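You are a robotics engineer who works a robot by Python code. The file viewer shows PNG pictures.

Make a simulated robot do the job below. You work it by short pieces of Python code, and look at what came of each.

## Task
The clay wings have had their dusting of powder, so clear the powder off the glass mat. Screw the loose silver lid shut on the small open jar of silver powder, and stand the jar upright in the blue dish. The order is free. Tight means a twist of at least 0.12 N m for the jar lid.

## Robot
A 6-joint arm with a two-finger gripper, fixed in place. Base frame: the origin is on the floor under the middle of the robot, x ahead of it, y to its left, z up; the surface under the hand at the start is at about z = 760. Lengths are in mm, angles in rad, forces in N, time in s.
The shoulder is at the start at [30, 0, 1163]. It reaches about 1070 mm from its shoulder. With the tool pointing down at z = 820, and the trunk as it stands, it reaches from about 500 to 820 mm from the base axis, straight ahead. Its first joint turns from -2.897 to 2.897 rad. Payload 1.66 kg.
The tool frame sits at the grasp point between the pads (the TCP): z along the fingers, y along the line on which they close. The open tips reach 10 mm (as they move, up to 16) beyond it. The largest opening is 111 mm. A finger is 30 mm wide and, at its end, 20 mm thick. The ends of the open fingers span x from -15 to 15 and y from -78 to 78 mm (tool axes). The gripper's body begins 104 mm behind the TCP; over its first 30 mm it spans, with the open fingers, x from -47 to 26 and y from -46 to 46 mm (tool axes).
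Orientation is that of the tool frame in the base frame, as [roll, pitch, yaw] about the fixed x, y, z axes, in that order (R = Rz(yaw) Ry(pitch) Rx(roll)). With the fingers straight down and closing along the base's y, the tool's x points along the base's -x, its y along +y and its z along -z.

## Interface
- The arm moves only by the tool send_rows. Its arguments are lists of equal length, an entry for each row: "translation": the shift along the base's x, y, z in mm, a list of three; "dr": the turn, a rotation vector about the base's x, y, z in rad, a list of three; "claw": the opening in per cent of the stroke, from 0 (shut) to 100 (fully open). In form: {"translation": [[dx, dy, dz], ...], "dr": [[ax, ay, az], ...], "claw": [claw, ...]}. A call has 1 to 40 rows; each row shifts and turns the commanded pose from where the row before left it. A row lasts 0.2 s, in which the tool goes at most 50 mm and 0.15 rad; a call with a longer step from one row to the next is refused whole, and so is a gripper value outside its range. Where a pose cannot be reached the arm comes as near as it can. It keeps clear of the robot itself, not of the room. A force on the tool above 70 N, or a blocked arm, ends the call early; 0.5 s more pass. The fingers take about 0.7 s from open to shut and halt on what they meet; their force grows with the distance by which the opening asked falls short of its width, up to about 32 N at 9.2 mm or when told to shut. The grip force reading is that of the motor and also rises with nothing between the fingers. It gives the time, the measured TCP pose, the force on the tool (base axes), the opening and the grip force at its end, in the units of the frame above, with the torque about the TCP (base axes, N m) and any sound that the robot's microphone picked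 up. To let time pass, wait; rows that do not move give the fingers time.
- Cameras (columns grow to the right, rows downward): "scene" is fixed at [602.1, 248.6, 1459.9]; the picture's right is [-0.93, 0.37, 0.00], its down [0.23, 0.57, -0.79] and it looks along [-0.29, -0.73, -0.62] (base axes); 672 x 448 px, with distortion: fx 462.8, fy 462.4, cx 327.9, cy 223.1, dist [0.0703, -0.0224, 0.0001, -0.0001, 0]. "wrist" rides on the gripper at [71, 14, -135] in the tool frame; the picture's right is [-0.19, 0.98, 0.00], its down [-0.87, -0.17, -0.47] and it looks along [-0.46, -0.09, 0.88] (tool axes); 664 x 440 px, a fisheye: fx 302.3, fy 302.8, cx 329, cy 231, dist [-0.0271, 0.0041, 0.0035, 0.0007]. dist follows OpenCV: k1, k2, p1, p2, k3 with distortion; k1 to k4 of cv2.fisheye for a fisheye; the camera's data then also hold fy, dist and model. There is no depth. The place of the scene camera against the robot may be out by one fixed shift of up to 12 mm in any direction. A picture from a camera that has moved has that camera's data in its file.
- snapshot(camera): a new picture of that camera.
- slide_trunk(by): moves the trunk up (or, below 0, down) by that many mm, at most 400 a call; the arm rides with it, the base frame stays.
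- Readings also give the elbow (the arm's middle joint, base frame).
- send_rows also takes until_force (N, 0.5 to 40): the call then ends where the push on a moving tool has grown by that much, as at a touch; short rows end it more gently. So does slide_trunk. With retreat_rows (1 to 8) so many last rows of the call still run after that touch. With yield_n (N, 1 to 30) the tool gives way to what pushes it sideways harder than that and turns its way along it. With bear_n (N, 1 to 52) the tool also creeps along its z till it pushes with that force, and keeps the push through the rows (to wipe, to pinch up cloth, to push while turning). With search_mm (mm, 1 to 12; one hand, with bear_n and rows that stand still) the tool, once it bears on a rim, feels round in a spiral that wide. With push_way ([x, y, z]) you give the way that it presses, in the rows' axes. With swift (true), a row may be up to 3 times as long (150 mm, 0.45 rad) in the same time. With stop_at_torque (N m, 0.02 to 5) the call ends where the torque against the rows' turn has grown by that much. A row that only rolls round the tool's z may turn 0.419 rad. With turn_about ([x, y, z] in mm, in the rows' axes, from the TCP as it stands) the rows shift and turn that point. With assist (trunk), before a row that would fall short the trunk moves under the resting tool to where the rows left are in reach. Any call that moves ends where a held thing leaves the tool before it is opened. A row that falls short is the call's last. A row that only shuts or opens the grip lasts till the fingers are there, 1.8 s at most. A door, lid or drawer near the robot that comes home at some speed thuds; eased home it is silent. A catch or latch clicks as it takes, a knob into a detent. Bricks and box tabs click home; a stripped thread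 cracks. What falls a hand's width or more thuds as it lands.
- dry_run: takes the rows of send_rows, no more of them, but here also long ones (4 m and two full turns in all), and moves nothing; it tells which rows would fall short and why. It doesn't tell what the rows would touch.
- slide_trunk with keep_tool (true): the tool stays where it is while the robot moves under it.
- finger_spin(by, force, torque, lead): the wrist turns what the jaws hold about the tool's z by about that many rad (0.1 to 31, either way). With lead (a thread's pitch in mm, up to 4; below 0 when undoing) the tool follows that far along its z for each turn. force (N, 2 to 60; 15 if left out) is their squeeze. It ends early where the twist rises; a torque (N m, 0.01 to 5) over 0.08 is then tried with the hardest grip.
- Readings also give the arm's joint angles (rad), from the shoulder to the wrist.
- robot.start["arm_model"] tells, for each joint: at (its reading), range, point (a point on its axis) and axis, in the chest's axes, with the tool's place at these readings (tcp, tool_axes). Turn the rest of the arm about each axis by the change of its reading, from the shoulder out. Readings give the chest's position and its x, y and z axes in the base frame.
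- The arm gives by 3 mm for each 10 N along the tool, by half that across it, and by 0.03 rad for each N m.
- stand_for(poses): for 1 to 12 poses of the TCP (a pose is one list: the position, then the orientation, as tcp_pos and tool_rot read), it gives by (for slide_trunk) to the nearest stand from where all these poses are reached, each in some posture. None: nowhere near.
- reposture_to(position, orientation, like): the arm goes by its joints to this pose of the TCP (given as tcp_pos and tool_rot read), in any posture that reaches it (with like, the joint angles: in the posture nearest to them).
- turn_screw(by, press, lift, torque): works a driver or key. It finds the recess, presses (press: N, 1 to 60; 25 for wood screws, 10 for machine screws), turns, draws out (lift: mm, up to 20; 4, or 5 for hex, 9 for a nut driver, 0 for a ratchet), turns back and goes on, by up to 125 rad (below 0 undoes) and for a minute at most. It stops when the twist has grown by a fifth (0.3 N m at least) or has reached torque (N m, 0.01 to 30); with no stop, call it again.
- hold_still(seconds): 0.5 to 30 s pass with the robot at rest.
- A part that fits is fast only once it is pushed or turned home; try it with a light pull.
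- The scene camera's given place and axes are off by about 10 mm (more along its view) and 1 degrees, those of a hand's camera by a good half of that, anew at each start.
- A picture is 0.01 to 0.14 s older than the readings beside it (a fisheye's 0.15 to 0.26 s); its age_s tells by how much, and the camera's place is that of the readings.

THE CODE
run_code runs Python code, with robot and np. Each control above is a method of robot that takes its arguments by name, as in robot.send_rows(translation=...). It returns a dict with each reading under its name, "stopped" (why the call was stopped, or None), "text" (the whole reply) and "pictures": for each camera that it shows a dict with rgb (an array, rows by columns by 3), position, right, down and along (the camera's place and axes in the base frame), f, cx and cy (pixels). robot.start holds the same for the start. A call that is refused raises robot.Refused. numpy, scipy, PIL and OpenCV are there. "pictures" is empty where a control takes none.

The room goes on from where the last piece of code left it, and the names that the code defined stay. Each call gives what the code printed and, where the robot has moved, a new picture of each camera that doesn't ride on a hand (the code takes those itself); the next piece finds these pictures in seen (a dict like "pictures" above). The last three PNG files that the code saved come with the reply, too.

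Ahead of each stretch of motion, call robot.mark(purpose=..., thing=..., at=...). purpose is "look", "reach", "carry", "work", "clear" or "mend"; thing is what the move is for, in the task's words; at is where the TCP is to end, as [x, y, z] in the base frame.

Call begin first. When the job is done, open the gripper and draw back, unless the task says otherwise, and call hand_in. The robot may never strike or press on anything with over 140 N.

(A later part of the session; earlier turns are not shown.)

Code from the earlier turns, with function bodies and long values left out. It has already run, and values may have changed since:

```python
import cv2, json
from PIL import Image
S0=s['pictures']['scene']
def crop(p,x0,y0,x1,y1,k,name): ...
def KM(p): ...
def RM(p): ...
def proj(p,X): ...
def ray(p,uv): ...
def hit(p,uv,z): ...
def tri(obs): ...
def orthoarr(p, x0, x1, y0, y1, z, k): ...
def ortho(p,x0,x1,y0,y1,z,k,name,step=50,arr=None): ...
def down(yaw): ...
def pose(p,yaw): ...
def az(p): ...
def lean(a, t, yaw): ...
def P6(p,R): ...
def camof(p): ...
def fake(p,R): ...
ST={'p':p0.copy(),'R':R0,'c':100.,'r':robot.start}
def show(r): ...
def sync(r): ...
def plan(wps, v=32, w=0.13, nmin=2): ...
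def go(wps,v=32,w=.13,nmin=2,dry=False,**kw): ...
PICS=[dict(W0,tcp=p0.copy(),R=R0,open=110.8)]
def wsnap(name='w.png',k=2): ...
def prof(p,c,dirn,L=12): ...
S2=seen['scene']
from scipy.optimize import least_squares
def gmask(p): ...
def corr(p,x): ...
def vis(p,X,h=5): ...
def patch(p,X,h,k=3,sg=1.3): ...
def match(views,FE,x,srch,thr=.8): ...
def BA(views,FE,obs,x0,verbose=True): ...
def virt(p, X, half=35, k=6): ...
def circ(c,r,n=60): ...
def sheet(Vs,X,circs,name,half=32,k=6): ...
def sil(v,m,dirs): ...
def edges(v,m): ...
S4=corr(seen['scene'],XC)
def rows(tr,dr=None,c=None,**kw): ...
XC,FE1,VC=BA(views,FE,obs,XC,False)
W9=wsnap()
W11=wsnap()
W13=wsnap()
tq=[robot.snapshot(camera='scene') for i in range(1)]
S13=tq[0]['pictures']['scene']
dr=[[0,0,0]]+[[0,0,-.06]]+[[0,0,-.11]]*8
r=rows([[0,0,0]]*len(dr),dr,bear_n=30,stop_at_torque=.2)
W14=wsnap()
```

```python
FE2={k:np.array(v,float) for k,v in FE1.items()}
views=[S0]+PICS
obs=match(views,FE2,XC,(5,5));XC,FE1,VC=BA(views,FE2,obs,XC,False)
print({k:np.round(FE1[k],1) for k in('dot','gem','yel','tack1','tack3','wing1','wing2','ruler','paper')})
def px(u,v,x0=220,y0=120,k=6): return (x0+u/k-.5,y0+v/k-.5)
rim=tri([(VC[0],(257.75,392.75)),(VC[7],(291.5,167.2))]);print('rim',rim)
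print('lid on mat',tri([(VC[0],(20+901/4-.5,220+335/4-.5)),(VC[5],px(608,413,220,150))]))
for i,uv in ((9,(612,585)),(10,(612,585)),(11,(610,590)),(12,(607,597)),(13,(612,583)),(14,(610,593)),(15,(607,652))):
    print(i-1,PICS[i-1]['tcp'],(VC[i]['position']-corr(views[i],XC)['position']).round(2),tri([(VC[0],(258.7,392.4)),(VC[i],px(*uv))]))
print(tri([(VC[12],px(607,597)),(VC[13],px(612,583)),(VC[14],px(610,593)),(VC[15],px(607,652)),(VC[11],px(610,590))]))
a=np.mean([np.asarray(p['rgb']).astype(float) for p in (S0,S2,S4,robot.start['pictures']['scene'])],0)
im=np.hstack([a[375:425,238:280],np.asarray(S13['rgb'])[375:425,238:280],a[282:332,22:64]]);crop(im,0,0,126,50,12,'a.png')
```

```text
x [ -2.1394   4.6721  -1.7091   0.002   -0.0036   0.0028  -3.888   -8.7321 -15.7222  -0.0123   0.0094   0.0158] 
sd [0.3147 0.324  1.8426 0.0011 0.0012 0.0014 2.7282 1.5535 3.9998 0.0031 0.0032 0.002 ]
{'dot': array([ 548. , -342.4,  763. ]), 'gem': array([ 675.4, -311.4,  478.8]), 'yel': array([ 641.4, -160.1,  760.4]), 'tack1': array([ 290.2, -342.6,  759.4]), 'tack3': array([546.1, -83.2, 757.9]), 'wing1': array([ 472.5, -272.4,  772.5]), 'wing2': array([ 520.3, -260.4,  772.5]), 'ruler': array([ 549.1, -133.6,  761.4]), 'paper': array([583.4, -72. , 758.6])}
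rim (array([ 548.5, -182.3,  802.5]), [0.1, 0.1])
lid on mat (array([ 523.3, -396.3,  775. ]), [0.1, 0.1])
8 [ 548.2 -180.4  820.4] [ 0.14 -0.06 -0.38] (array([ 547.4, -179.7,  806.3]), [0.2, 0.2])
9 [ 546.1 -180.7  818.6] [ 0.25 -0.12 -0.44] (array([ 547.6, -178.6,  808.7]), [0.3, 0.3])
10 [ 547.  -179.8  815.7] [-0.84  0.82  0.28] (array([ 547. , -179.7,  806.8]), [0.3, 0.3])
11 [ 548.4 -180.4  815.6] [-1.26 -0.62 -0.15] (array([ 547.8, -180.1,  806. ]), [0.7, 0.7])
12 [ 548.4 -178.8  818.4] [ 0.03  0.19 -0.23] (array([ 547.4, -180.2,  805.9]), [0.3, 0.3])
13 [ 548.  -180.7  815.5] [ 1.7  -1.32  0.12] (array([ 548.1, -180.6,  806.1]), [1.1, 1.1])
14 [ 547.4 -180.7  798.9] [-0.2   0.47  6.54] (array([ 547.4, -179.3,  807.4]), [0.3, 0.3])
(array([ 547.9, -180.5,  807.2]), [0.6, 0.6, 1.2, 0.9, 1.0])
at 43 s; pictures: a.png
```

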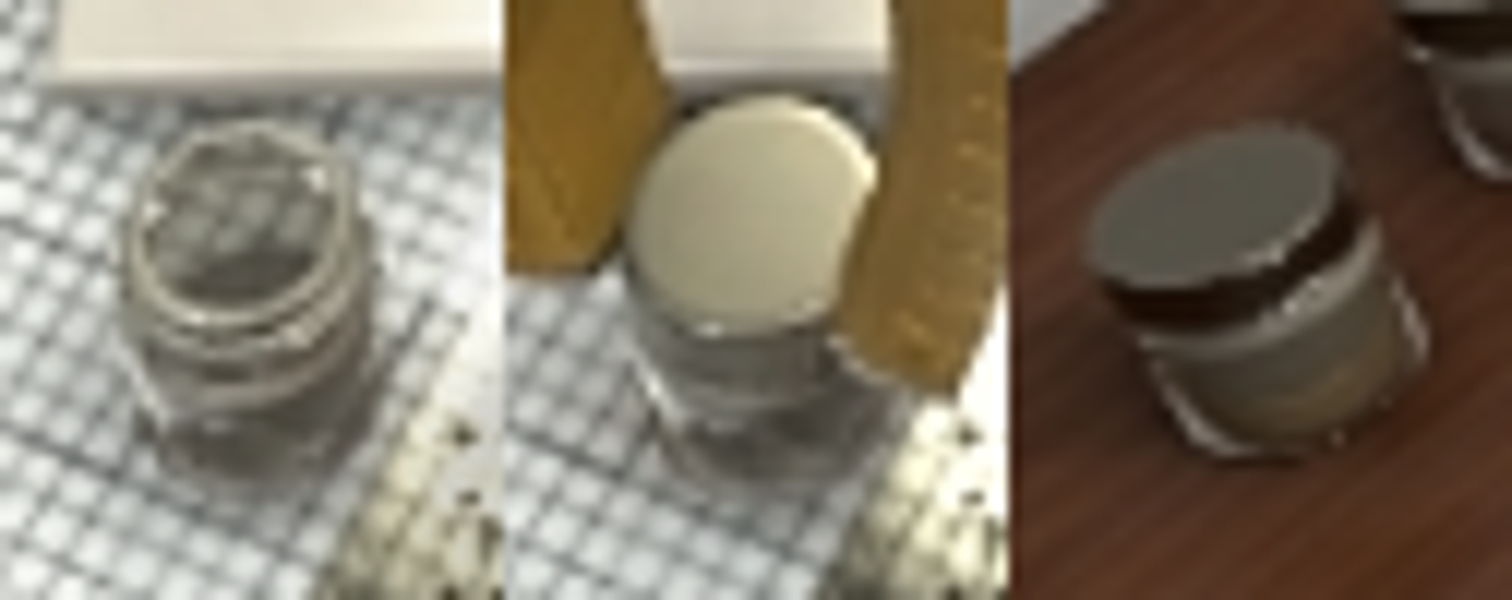

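```python
FE2['gem']=np.array([628.5,-264,763.3])
XC0=np.array([-2.15,4.4,-2.8,.002,-.004,.001,-5.5,-8,-14,-.012,.01,.018])
obs=match(views,FE2,XC0,(4,5),.85)
from collections import Counter
XC,FE1,VC=BA(views,FE2,obs,XC0,True)
rim=tri([(VC[0],px(243,222,238,375,12)),(VC[7],(291.5,167.2))]);print('rim',rim)
print('lid on mat',tri([(VC[0],(20+901/4-.5,220+335/4-.5)),(VC[5],px(608,413,220,150))]))
for i,uv in ((11,(610,590)),(12,(607,597)),(13,(612,583)),(14,(610,593)),(15,(607,652))):
    print(i-1,(VC[i]['position']-corr(views[i],XC)['position']).round(2),tri([(VC[0],px(252,216,238,375,12)),(VC[i],px(*uv))]))
RJ=[]
for a,b,c in [((367,83),(216,367),(134,422)),((294,163),(243,417),(166,479)),((174,229),(253,464),(184,526)),((78,317),(277,507),(215,571))]:
    t=tri([(VC[0],px(*a,20,220,4)),(VC[2],px(*b,0,0,2)),(VC[3],px(*c,0,0,2))]);print(t);RJ.append(t[0])
sheet([VC[0],VC[2],VC[3],VC[15]],RJ[0]-[0,0,20],[(RJ[0],16.75),([RJ[0][0],RJ[0][1],760],16.5)],'b.png',30,6)
```

```text
x [ -2.1797   4.5396  -1.9308   0.0024  -0.0041   0.0028  -4.1419  -8.1785 -15.9661  -0.0132   0.0088   0.016 ] 
sd [0.376  0.3577 1.8918 0.0011 0.0014 0.0014 3.2159 1.694  4.5584 0.0035 0.0035 0.0023]
br1 [ 149.3 -452.7  761.4] [(1, 0.0), (0, 0.0)]
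br2 [ 265.3 -559.3  762.9] [(1, 0.1), (0, 0.1)]
card1 [ 182.3 -731.9  759. ] [(1, 0.0), (0, 0.0)]
card2 [ 242.3 -780.6  759.6] [(1, 0.0), (0, 0.0)]
card3 [ 137.1 -787.5  759.8] [(1, 0.0), (0, 0.0)]
card4 [ 184.1 -846.2  760.2] [(1, 0.0), (0, 0.0)]
ferr [ 505.7 -460.5  748.6] [(5, 0.5), (4, 1.8), (6, 0.1)]
fr1 [ 236.9 -432.9  761.2] [(2, 0.7), (0, 0.1), (1, 0.7), (4, 0.2), (5, 0.1), (6, 0.2), (7, 0.4), (8, 0.2), (9, 0.3)]
fr2 [ 386.2 -567.2  759. ] [(4, 0.2), (0, 0.9), (1, 0.5), (2, 0.1), (3, 0.2), (5, 0.5), (6, 0.2)]
fr3 [ 422.2 -617.6  764.5] [(2, 0.2), (0, 0.3), (3, 0.1), (10, 0.3)]
paper [583.4 -71.9 759.1] [(10, 0.6), (1, 0.1), (2, 0.7), (7, 0.4), (8, 0.4), (9, 0.1), (11, 1.9), (12, 0.7), (13, 0.5)]
red [ 451.7 -515.   761. ] [(5, 0.2), (0, 0.5), (1, 0.2), (2, 0.3), (3, 0.7), (4, 0.5), (6, 0.2)]
ruler [ 548.9 -133.9  762.3] [(10, 0.3), (2, 0.4), (3, 0.1), (12, 0.3)]
stick1 [ 339.1 -521.1  759.2] [(4, 0.2), (0, 0.1), (1, 0.2), (2, 0.4), (3, 0.3), (5, 0.0), (6, 0.0)]
stick2 [ 461.4 -529.2  766.1] [(5, 0.1), (0, 0.3), (4, 0.2), (6, 0.1)]
tack1 [ 290.7 -342.6  759.8] [(3, 0.2), (0, 0.2), (1, 0.1), (2, 0.0), (5, 0.1), (6, 0.1), (7, 0.3), (8, 0.3), (9, 0.3)]
tack2 [ 609.5 -646.9  760.9] [(2, 0.1), (0, 0.1), (1, 0.2), (3, 0.2)]
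tack3 [545.3 -83.4 759.1] [(10, 0.5), (1, 0.6), (2, 0.4), (3, 0.1), (11, 0.4), (12, 0.9)]
wing1 [ 472.9 -272.4  773.1] [(12, 0.5), (0, 0.1), (2, 0.2), (3, 0.2), (4, 0.3), (7, 0.3), (8, 0.3), (9, 0.2), (10, 0.3)]
wing2 [ 520.9 -260.3  773.1] [(12, 0.5), (0, 0.1), (2, 0.1), (3, 0.2), (7, 0.3), (8, 0.1), (9, 0.1), (10, 0.2), (13, 0.4)]
yel [ 638.7 -162.4  763.3] [(11, 0.1), (2, 0.6)]
rim (array([ 548.7, -182. ,  802.5]), [0.0, 0.0])
lid on mat (array([ 523.5, -396.1,  775.6]), [0.1, 0.1])
10 [-2.01  0.69  0.32] (array([ 546.9, -179.4,  808. ]), [1.1, 1.1])
11 [-1.26 -0.65 -0.1 ] (array([ 548.1, -179.9,  806.2]), [0.4, 0.4])
12 [ 0.14  0.23 -0.22] (array([ 547.9, -180.1,  806. ]), [0.2, 0.2])
13 [0. 0. 0.] (array([ 547.6, -179.7,  806.4]), [0.2, 0.2])
14 [0. 0. 0.] (array([ 547.1, -180.7,  803.9]), [0.8, 0.8])
(array([ 752.4, -660.6,  796. ]), [0.9, 1.3, 0.8])
(array([ 787.4, -605.8,  794.8]), [1.3, 1.6, 0.4])
(array([ 840.1, -573.9,  796.3]), [0.3, 0.3, 0.3])
(array([ 876.6, -525. ,  795.2]), [1.5, 0.4, 1.8])
at 43 s; pictures: b.png
```

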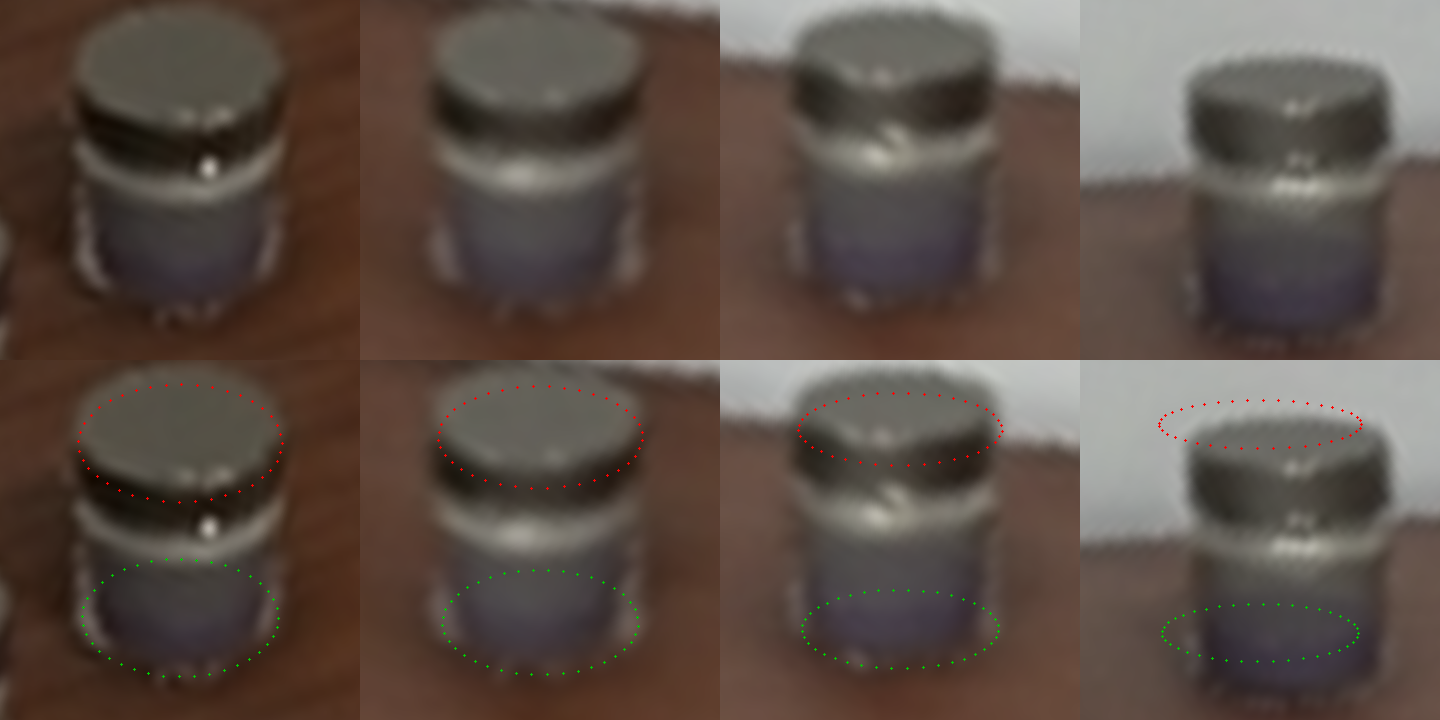

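```python
W15=wsnap();crop(W15,220,120,440,280,6,'c.png')
D,e=tri([(VC[0],px(263,200,270,120,6)),(VC[1],px(149,438,0,0,2))]);print(D,e)
sheet([VC[0],VC[1]],D-[0,0,8],[(D,44),([D[0],D[1],760],20),(D,1),([D[0],D[1],764],1)],'b.png',60,5)
for t in (30,33,36,40):
    a=az(D);R=lean(a,np.radians(t),a+np.pi)
    for ex in (0,10):
        c=np.array([D[0]+ex*np.cos(a),D[1]+ex*np.sin(a),800])-16*R.apply([0,0,1])
        tr=np.diff([ST['p'],c+[0,0,50],c],axis=0);print(t,ex,robot.dry_run(translation=tr.tolist(),dr=[(R*ST['R'].inv()).as_rotvec().tolist(),[0,0,0]],claw=[0,0])['text'])
```

```text
pic 15
[ 200.9 -908.2  779.2] [0.5, 0.5]
30 0 every row is in reach
30 10 every row is in reach
33 0 every row is in reach
33 10 every row is in reach
36 0 every row is in reach
36 10 every row is in reach
40 0 every row is in reach
40 10 every row is in reach
at 43 s; pictures: scene, w.png, c.png, b.png
```

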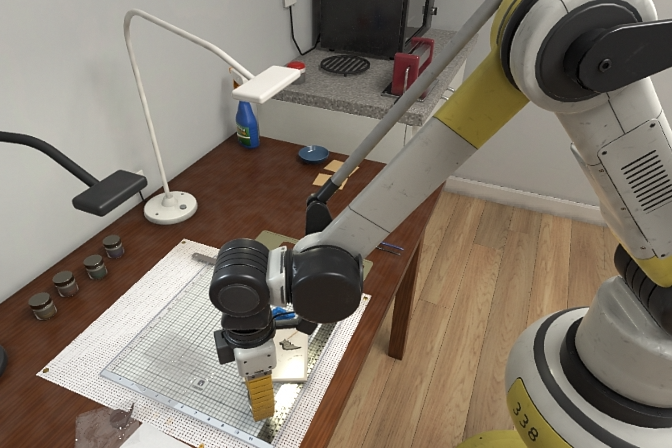

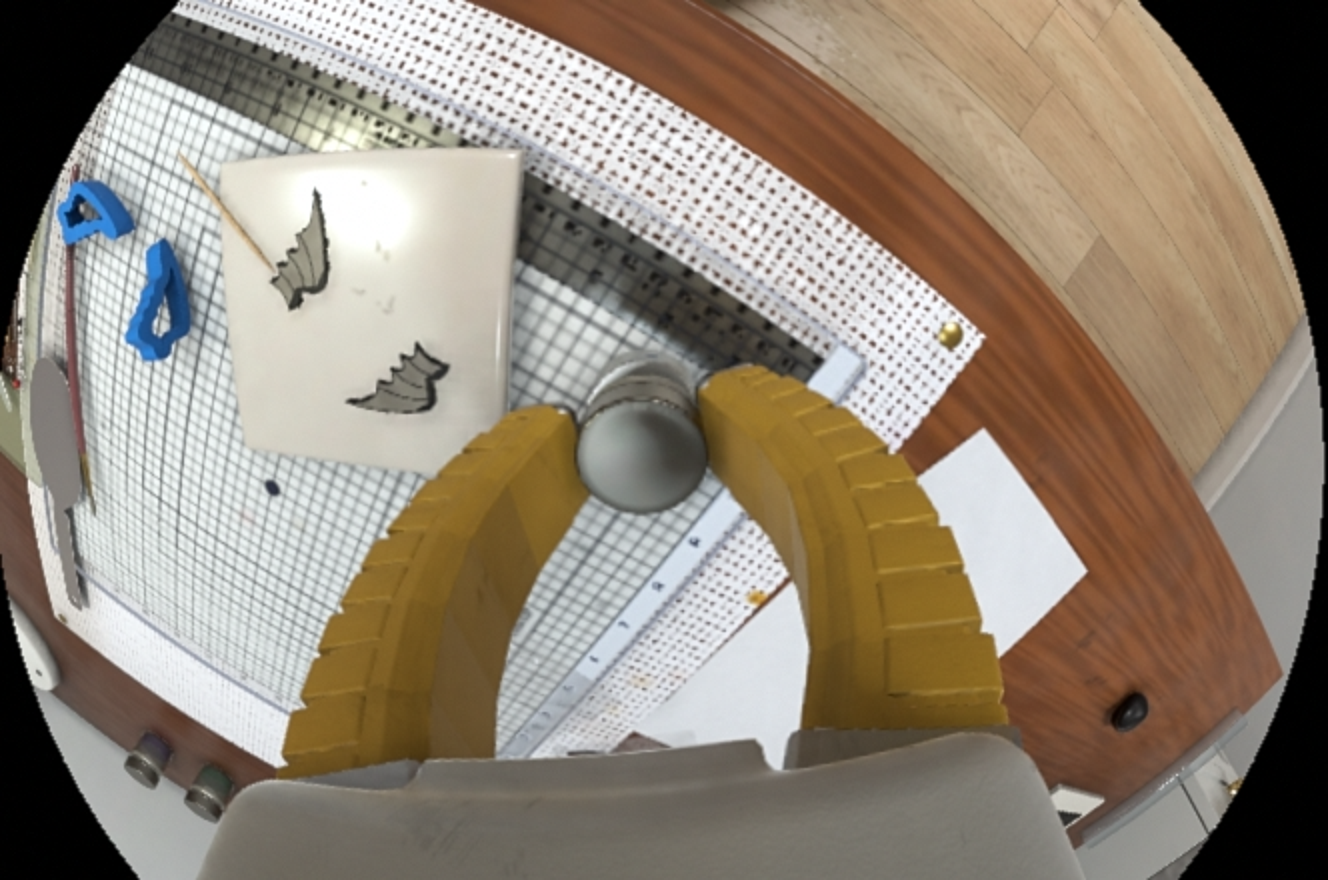

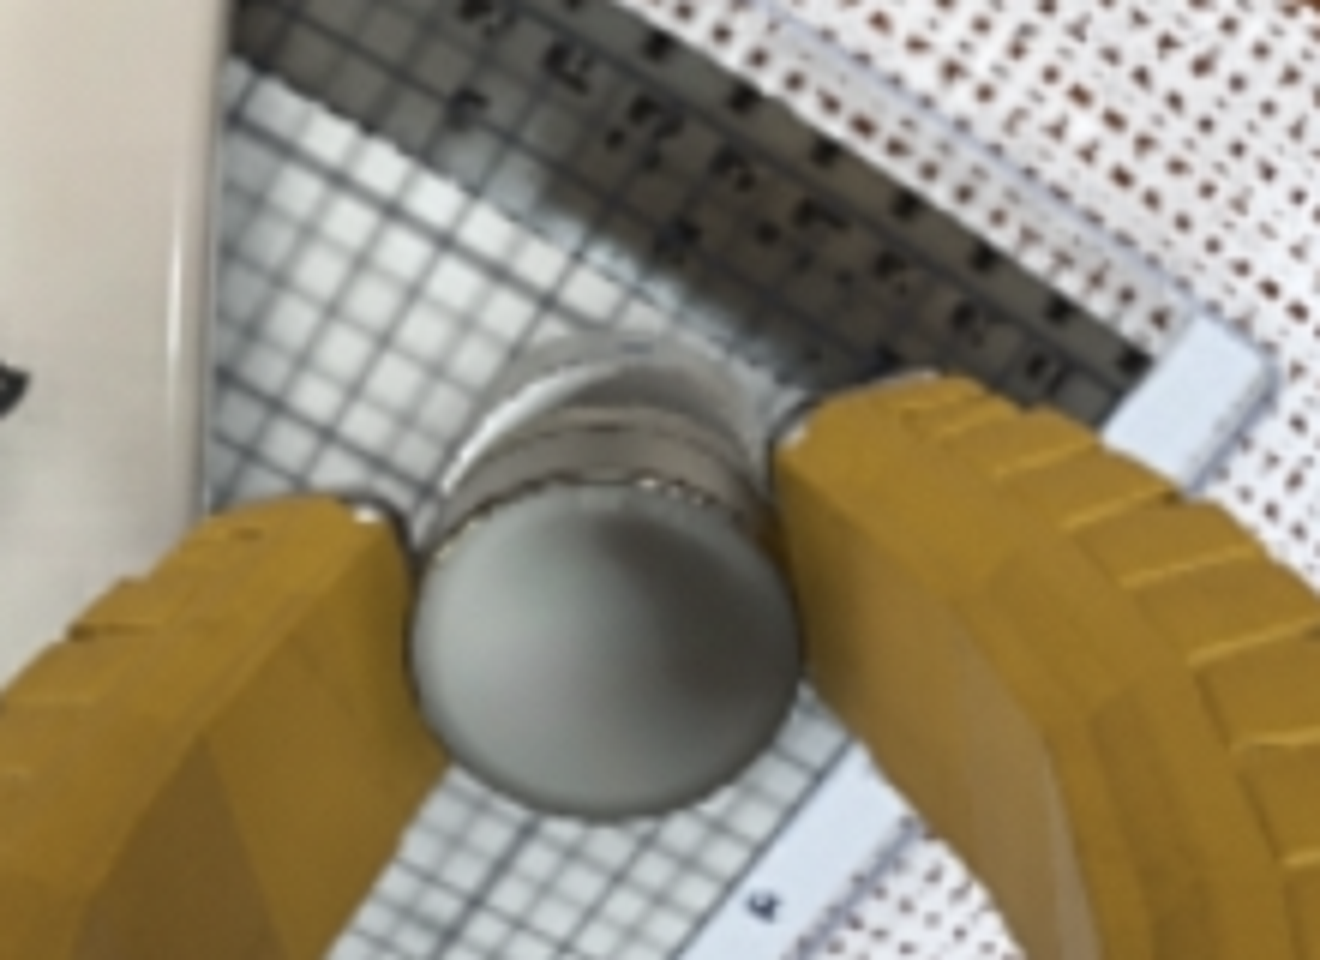

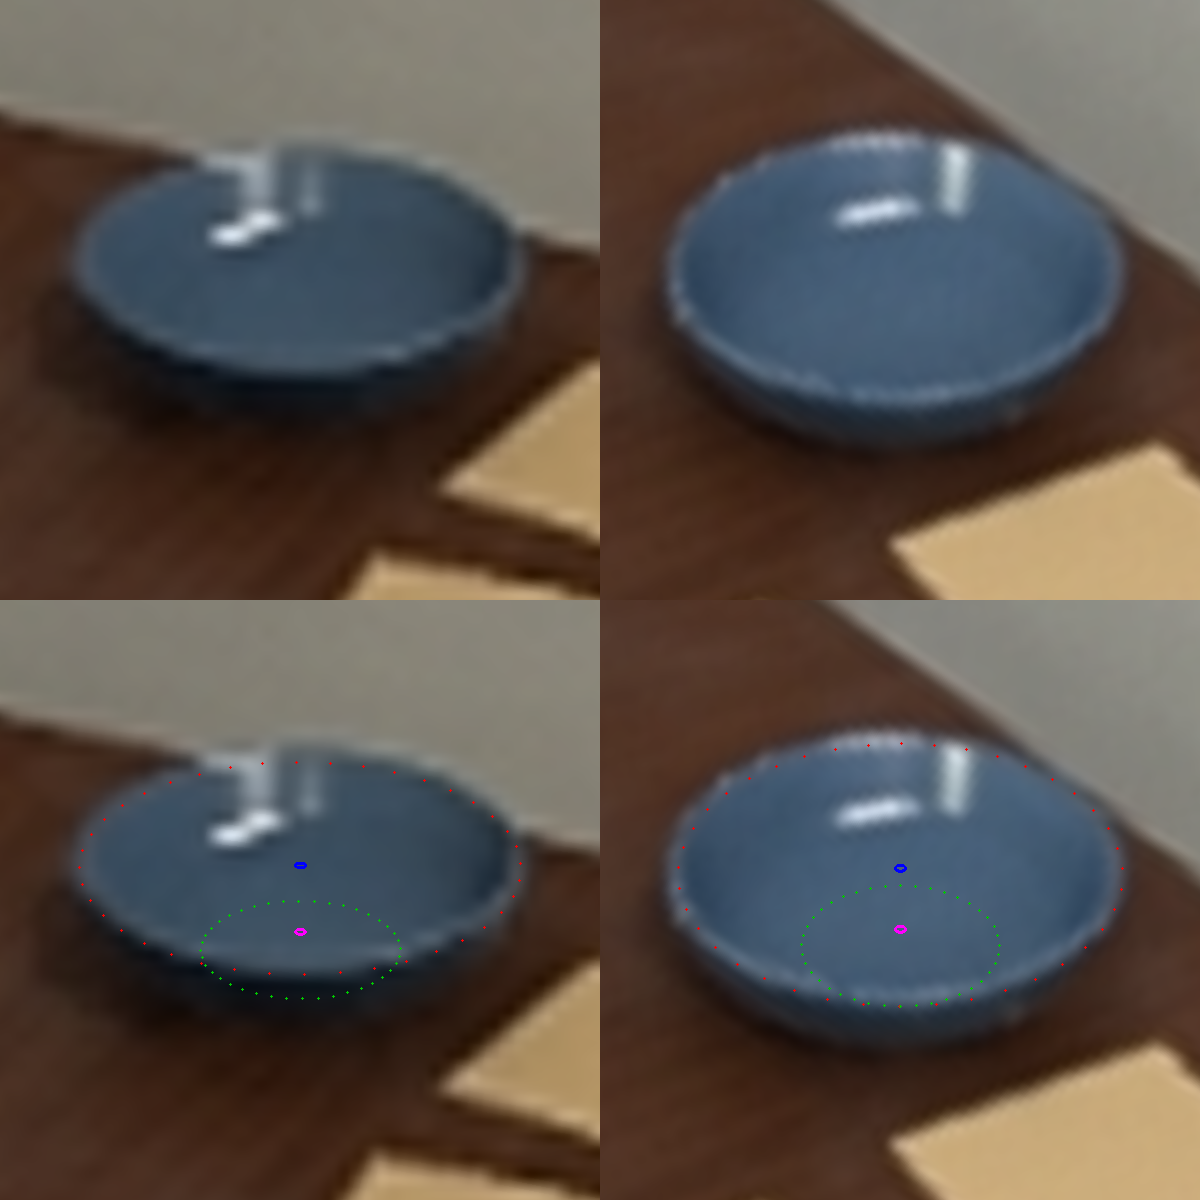

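```python
for i in range(9,16):
    p=PICS[i];print(i,p['tcp'],p['position'],p['R'].inv().apply(p['position']-p['tcp']).round(1))
ims=[orthoarr(corr(p,XC),430,600,-320,-60,773,2.5) for p in (W9,W11,W15)]
for im in ims:
    for x in range(0,im.shape[1],50):
        for y in range(0,im.shape[0],50): cv2.circle(im,(x,y),2,(255,0,0),-1)
Image.fromarray(np.hstack(ims)).save('a.png')
print(robot.snapshot(camera='wrist')['text'])
```

```text
9 [ 546.1 -180.7  818.6] [ 482.  -146.   954.4] [  70.2   15.3 -136.4]
10 [ 547.  -179.8  815.7] [ 617.3 -199.8  950.2] [  71.6   13.8 -134.6]
11 [ 548.4 -180.4  815.6] [ 543.9 -253.3  950.9] [  70.6   13.1 -136. ]
12 [ 548.4 -178.8  818.4] [ 503.6 -239.5  952.9] [  73.4   13.1 -135. ]
13 [ 548.  -180.7  815.5] [ 492.1 -228.   949.4] [  70.5   14.9 -134.5]
14 [ 547.4 -180.7  798.9] [ 477.1 -164.4  932.8] [  70.4   13.7 -134.1]
15 [ 547.4 -180.7  798.9] [ 477.1 -164.4  932.8] [  70.4   13.7 -134.1]
taken
at 43 s; pictures: a.png
```

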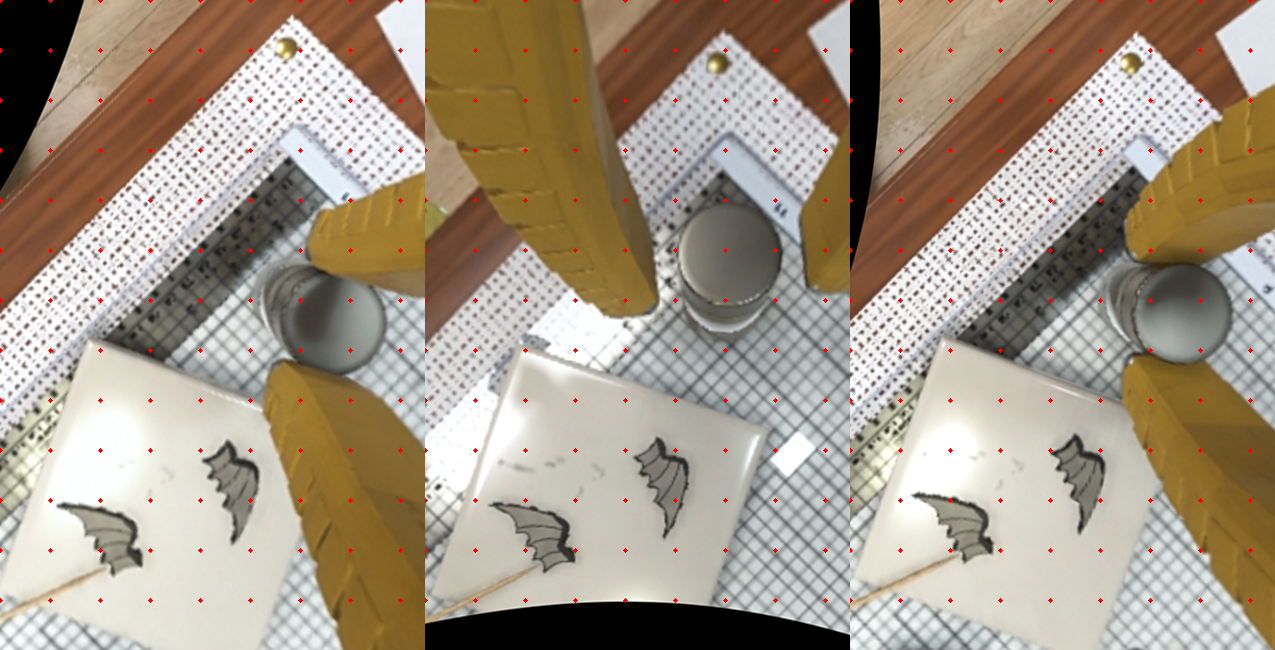

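```python
TL=np.radians(35);Jc=np.array([547.6,-180.2,801.5]);aJ=az(Jc);RJ_=lean(aJ,TL,aJ+np.pi);pg=Jc-12.5*RJ_.apply([0,0,1]);print(pg)
robot.mark(purpose='reach',thing='jar of silver powder',at=pg.tolist())
r=rows([[0,0,0]],c=[44])
r=go([(pg,RJ_,44)],w=.12)
W16=wsnap();crop(W16,220,100,440,280,6,'c.png')
V=corr(W16,XC);print(proj(V,[Jc,Jc+[0,0,5],W16['tcp']+W16['R'].apply([0,0,12.5])])*6-[220*6-3,100*6-3])
```

```text
[ 540.82890707 -177.84267592  811.73940055]
time_s: 43.9
tcp_pos: [548.7, -179.8, 797.2]
tool_rot: [-3.139, 0.003, 3.11]
wrist_force: [-0.2, 0.0, -0.1]
mean force: [0.34, 0.09, 0.53]
torque: [-0.02, 0.0, 0.01]
opening: 49.2
gripper_force: 2.3
joint angles: [0.335, 0.71, 0.0, 2.513, -0.002, 1.566, -0.302]
joints allow a turn about the tool's z of: [3.316, -2.618]
chest position: [0.1, -0.1, 1042.9]
{'stopped': None, 'time_s': 45.9, 'tcp_pos': [540.6, -178.8, 812.8], 'tool_rot': [3.135, 0.613, 2.804], 'wrist_force': [-0.6, -0.9, -0.2], 'torque': [0.01, 0.02, 0.02], 'opening': 49.2, 'gripper_force': 1.4, 'joint angles': [0.34, 0.602, 0.0, 2.894, 0.01, 0.956, -0.007], 'elbow': [229.6, -71.9, 1351.0], 'trunk travel left (down, up)': [-41.0, 549.0]}
{"joints allow a turn about the tool's z of": [2.967, -2.967]}
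pic 16
[[620.9901549  683.33341899]
 [626.85144408 730.74959727]
 [612.69647796 695.83232646]]
at 46 s; pictures: scene, w.png, c.png
```

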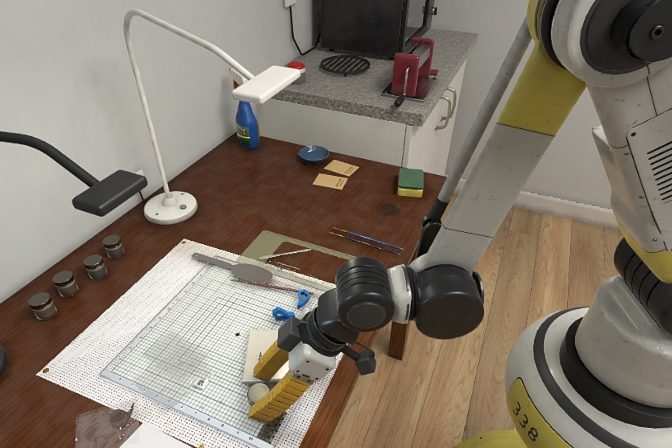

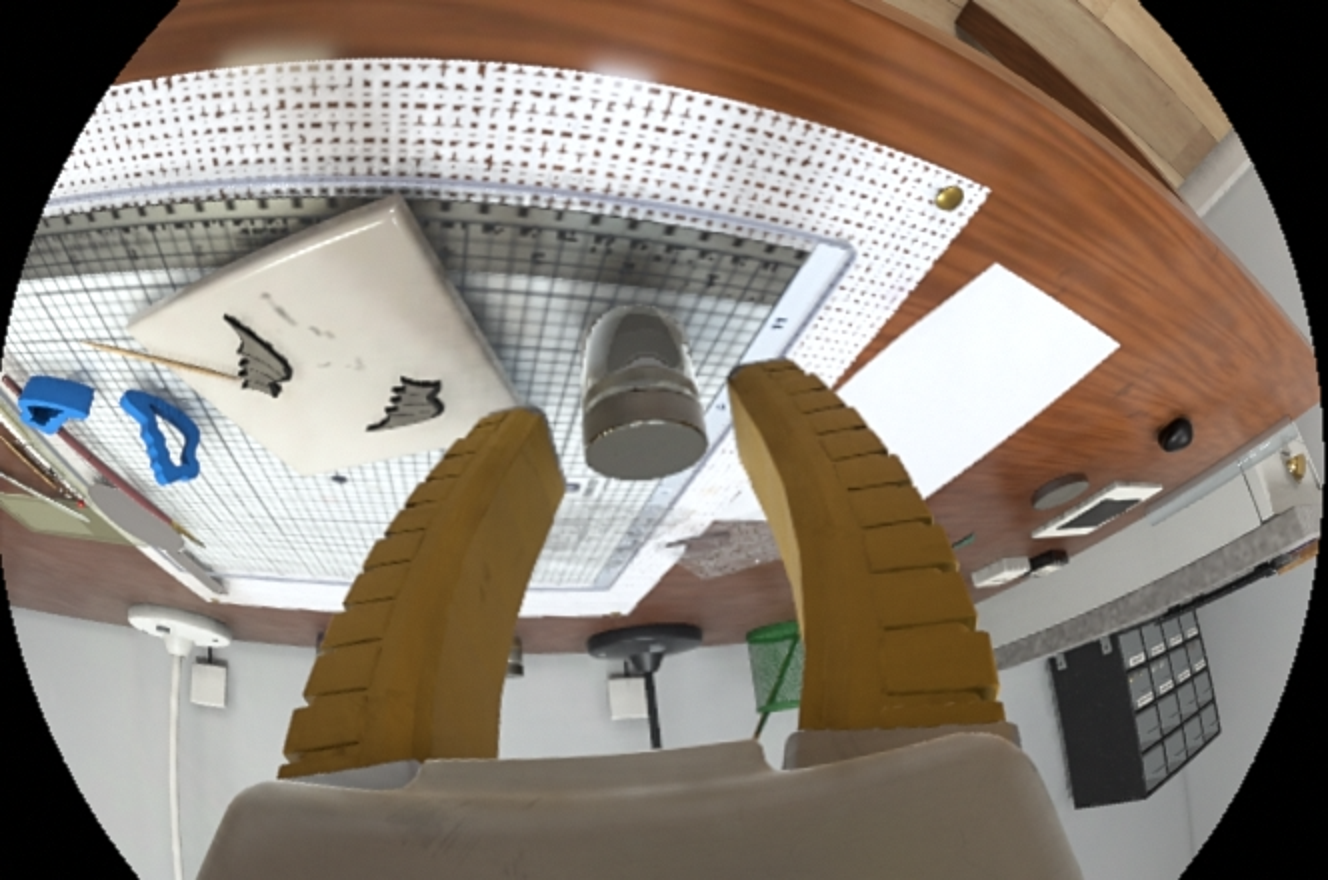

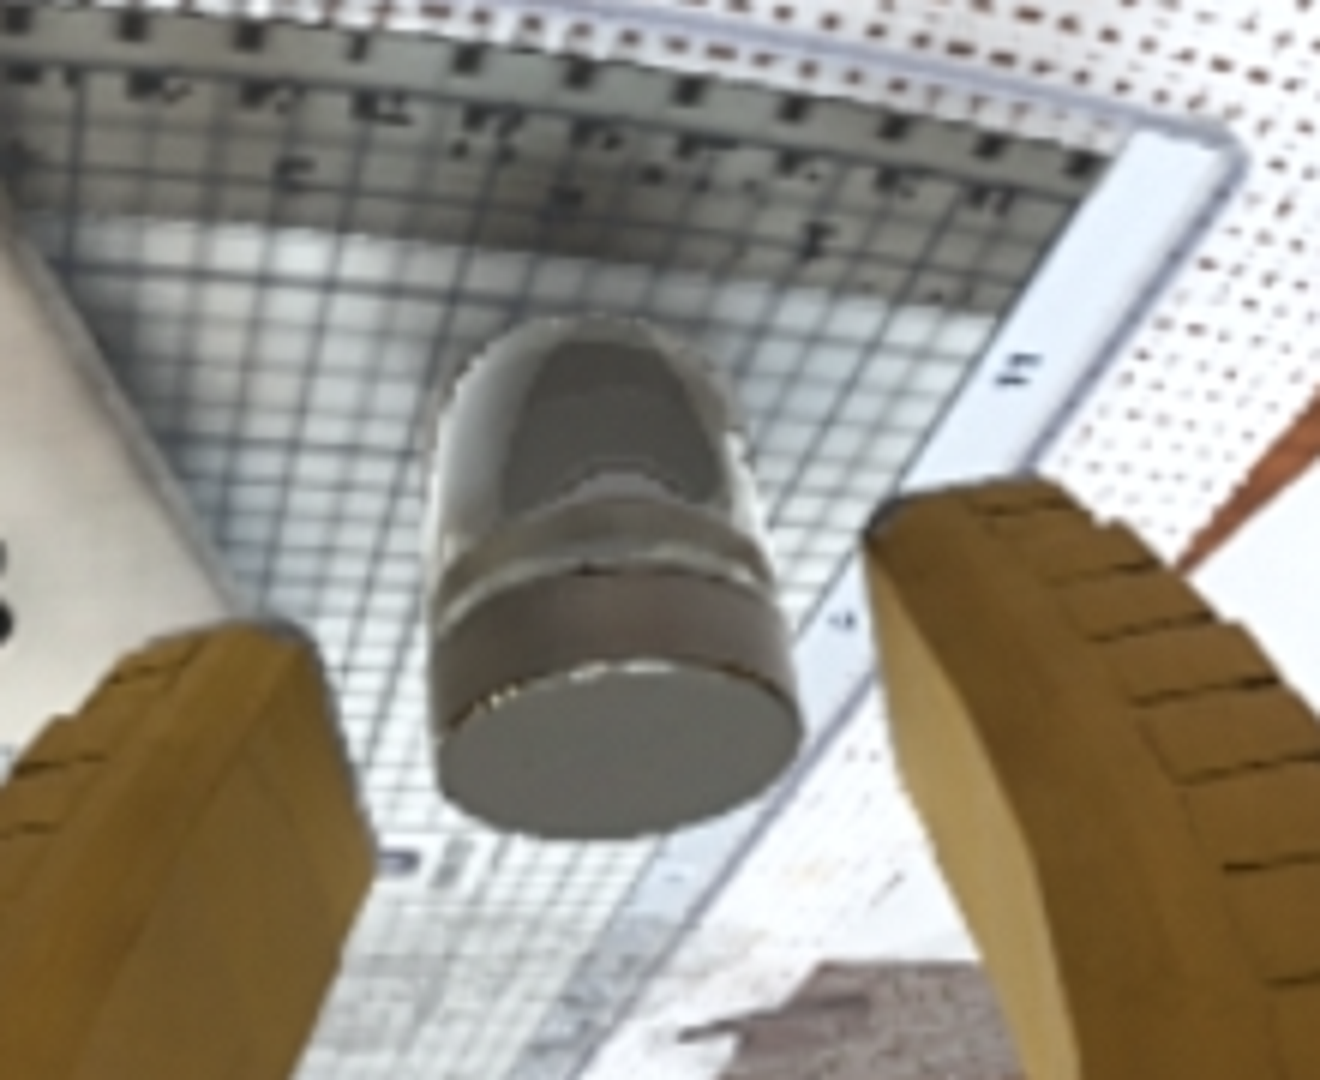

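```python
W17=wsnap();V=corr(W17,XC)
def f(m):
    a=proj(V,circ([m[0],m[1],m[2]],16.75,200))*6-[220*6-3,100*6-3];b=proj(V,circ([m[0],m[1],m[3]],16.0,200))*6-[220*6-3,100*6-3];c=proj(V,circ([m[0],m[1],m[4]],16.75,200))*6-[220*6-3,100*6-3];d=proj(V,circ([m[0],m[1],m[5]],16.5,200))*6-[220*6-3,100*6-3]
    return [a[:,0].min()-438,a[:,0].max()-805,a[:,1].min()-660,a[:,1].max()-840,b[:,1].min()-312,c[:,1].min()-562,d[:,1].min()-495]
s=least_squares(f,[548,-180,806,765,796,790]);print(s.x.round(1),np.round(s.fun,1))
a,_=virt(V,[s.x[0],s.x[1],788],30,8);b,_=virt(VC[15],RJ[0]-[0,0,22],30,8);c,_=virt(VC[3],RJ[0]-[0,0,17],30,8);d,_=virt(VC[3],[547.7,-181,786],30,8)
Image.fromarray(np.vstack([np.hstack([a,b]),np.hstack([d,c])])).save('a.png')
```

```text
pic 17
[ 548.3 -181.3  808.6  769.   798.7  791.3] [-0.3  0.3  0.6 -0.7 -0.  -0.  -0. ]
at 46 s; pictures: w.png, a.png
```

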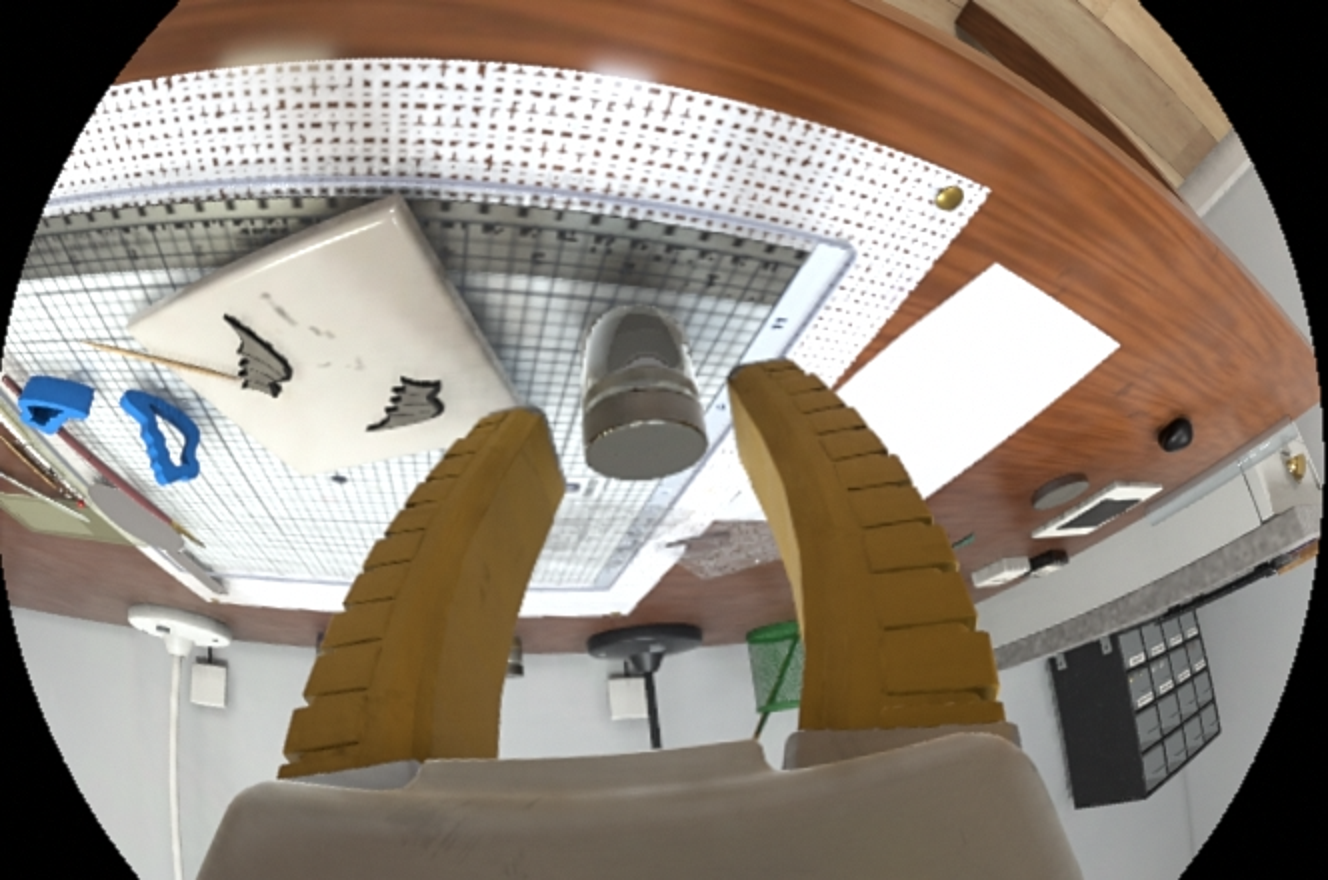

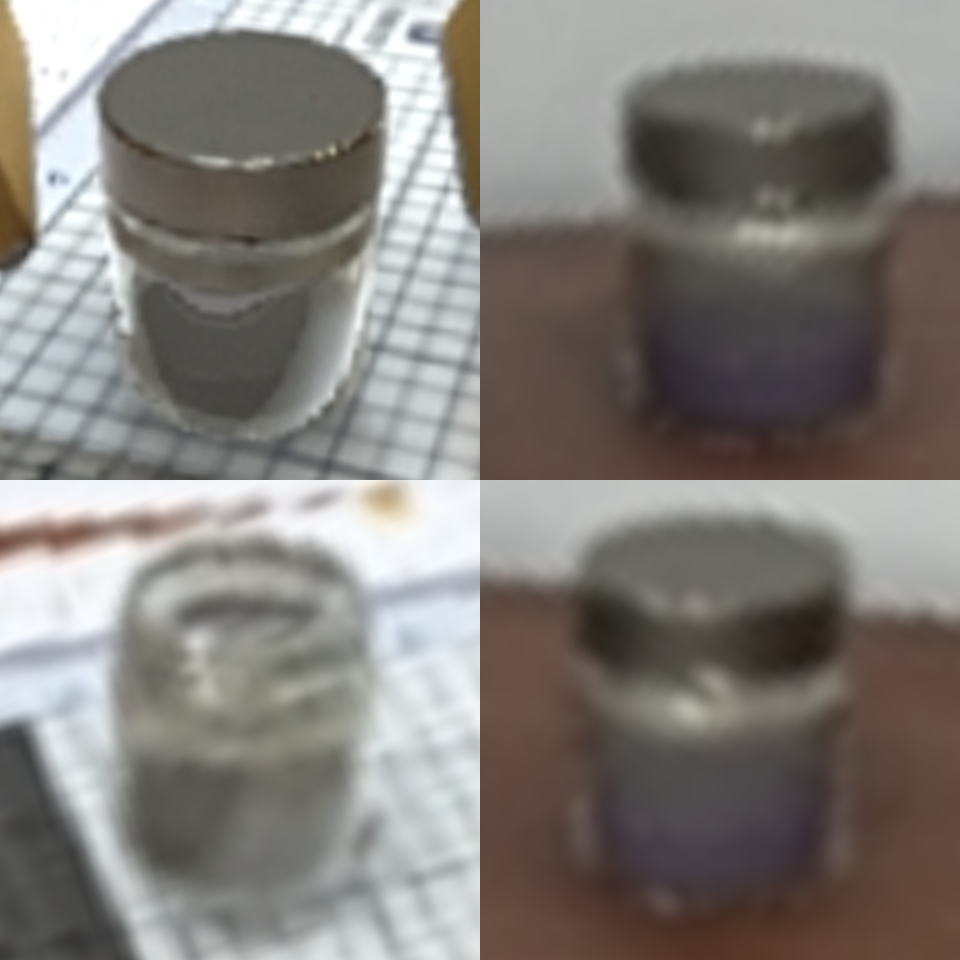

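```python
zt=RJ_.apply([0,0,1]);pc=ST['p'].copy()
r=rows([[0,0,0],-1.5*zt,[0,0,0]],c=[31,18,17])
W18=wsnap();crop(W18,220,100,440,280,6,'b.png')
ST['p']=pc-1.5*zt;ST['R']=RJ_
def pol(adeg,r,z,t=TL,c=None):
    a=np.radians(adeg);return ([30+r*np.cos(a),r*np.sin(a),z],lean(a,t,a+np.pi),c)
D=np.array([201.5,-909.5,780]);aD=az(D);RD=lean(aD,TL,aD+np.pi);pD=np.array([D[0],D[1],0])-14.5*RD.apply([0,0,1]);pD[2]=852
assert 18<r['opening']<34
robot.mark(purpose='carry',thing='jar of silver powder',at=[float(pD[0]),float(pD[1]),813])
r=go([pol(-20.5,544,845),pol(-29,548,868),pol(-45,580,872),pol(-60,665,868),pol(-72,800,864),(pD,RD)],v=34)
W19=wsnap();crop(W19,200,40,460,280,5,'c.png')
```

```text
time_s: 47.4
tcp_pos: [539.0, -177.6, 814.2]
tool_rot: [3.134, 0.619, 2.803]
wrist_force: [1.2, 0.0, 5.0]
torque: [0.01, -0.07, -0.01]
opening: 24.8
gripper_force: 23.8
joint angles: [0.34, 0.599, 0.0, 2.897, 0.01, 0.951, -0.007]
joints allow a turn about the tool's z of: [2.967, -2.967]
chest position: [-0.1, -0.0, 1042.9]
pic 18
{'stopped': 'stopped in row 3: the held thing left the tool; the commanded pose is now the measured one', 'time_s': 48.2, 'tcp_pos': [535.2, -204.8, 851.9], 'tool_rot': [3.136, 0.612, 2.748], 'wrist_force': [-0.6, -0.1, -0.2], 'torque': [-0.01, 0.02, 0.04], 'opening': 19.0, 'gripper_force': 1.6, 'joint angles': [0.384, 0.476, 0.0, 2.758, 0.0, 0.958, 0.007], 'elbow': [190.7, -62.0, 1375.2], 'trunk travel left (down, up)': [-41.0, 549.0]}
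{"joints allow a turn about the tool's z of": [2.967, -2.967], 'stopped in row 3': 'the held thing left the tool; the commanded pose is now the measured one'}
pic 19
at 48 s; pictures: scene, b.png, w.png, c.png
```

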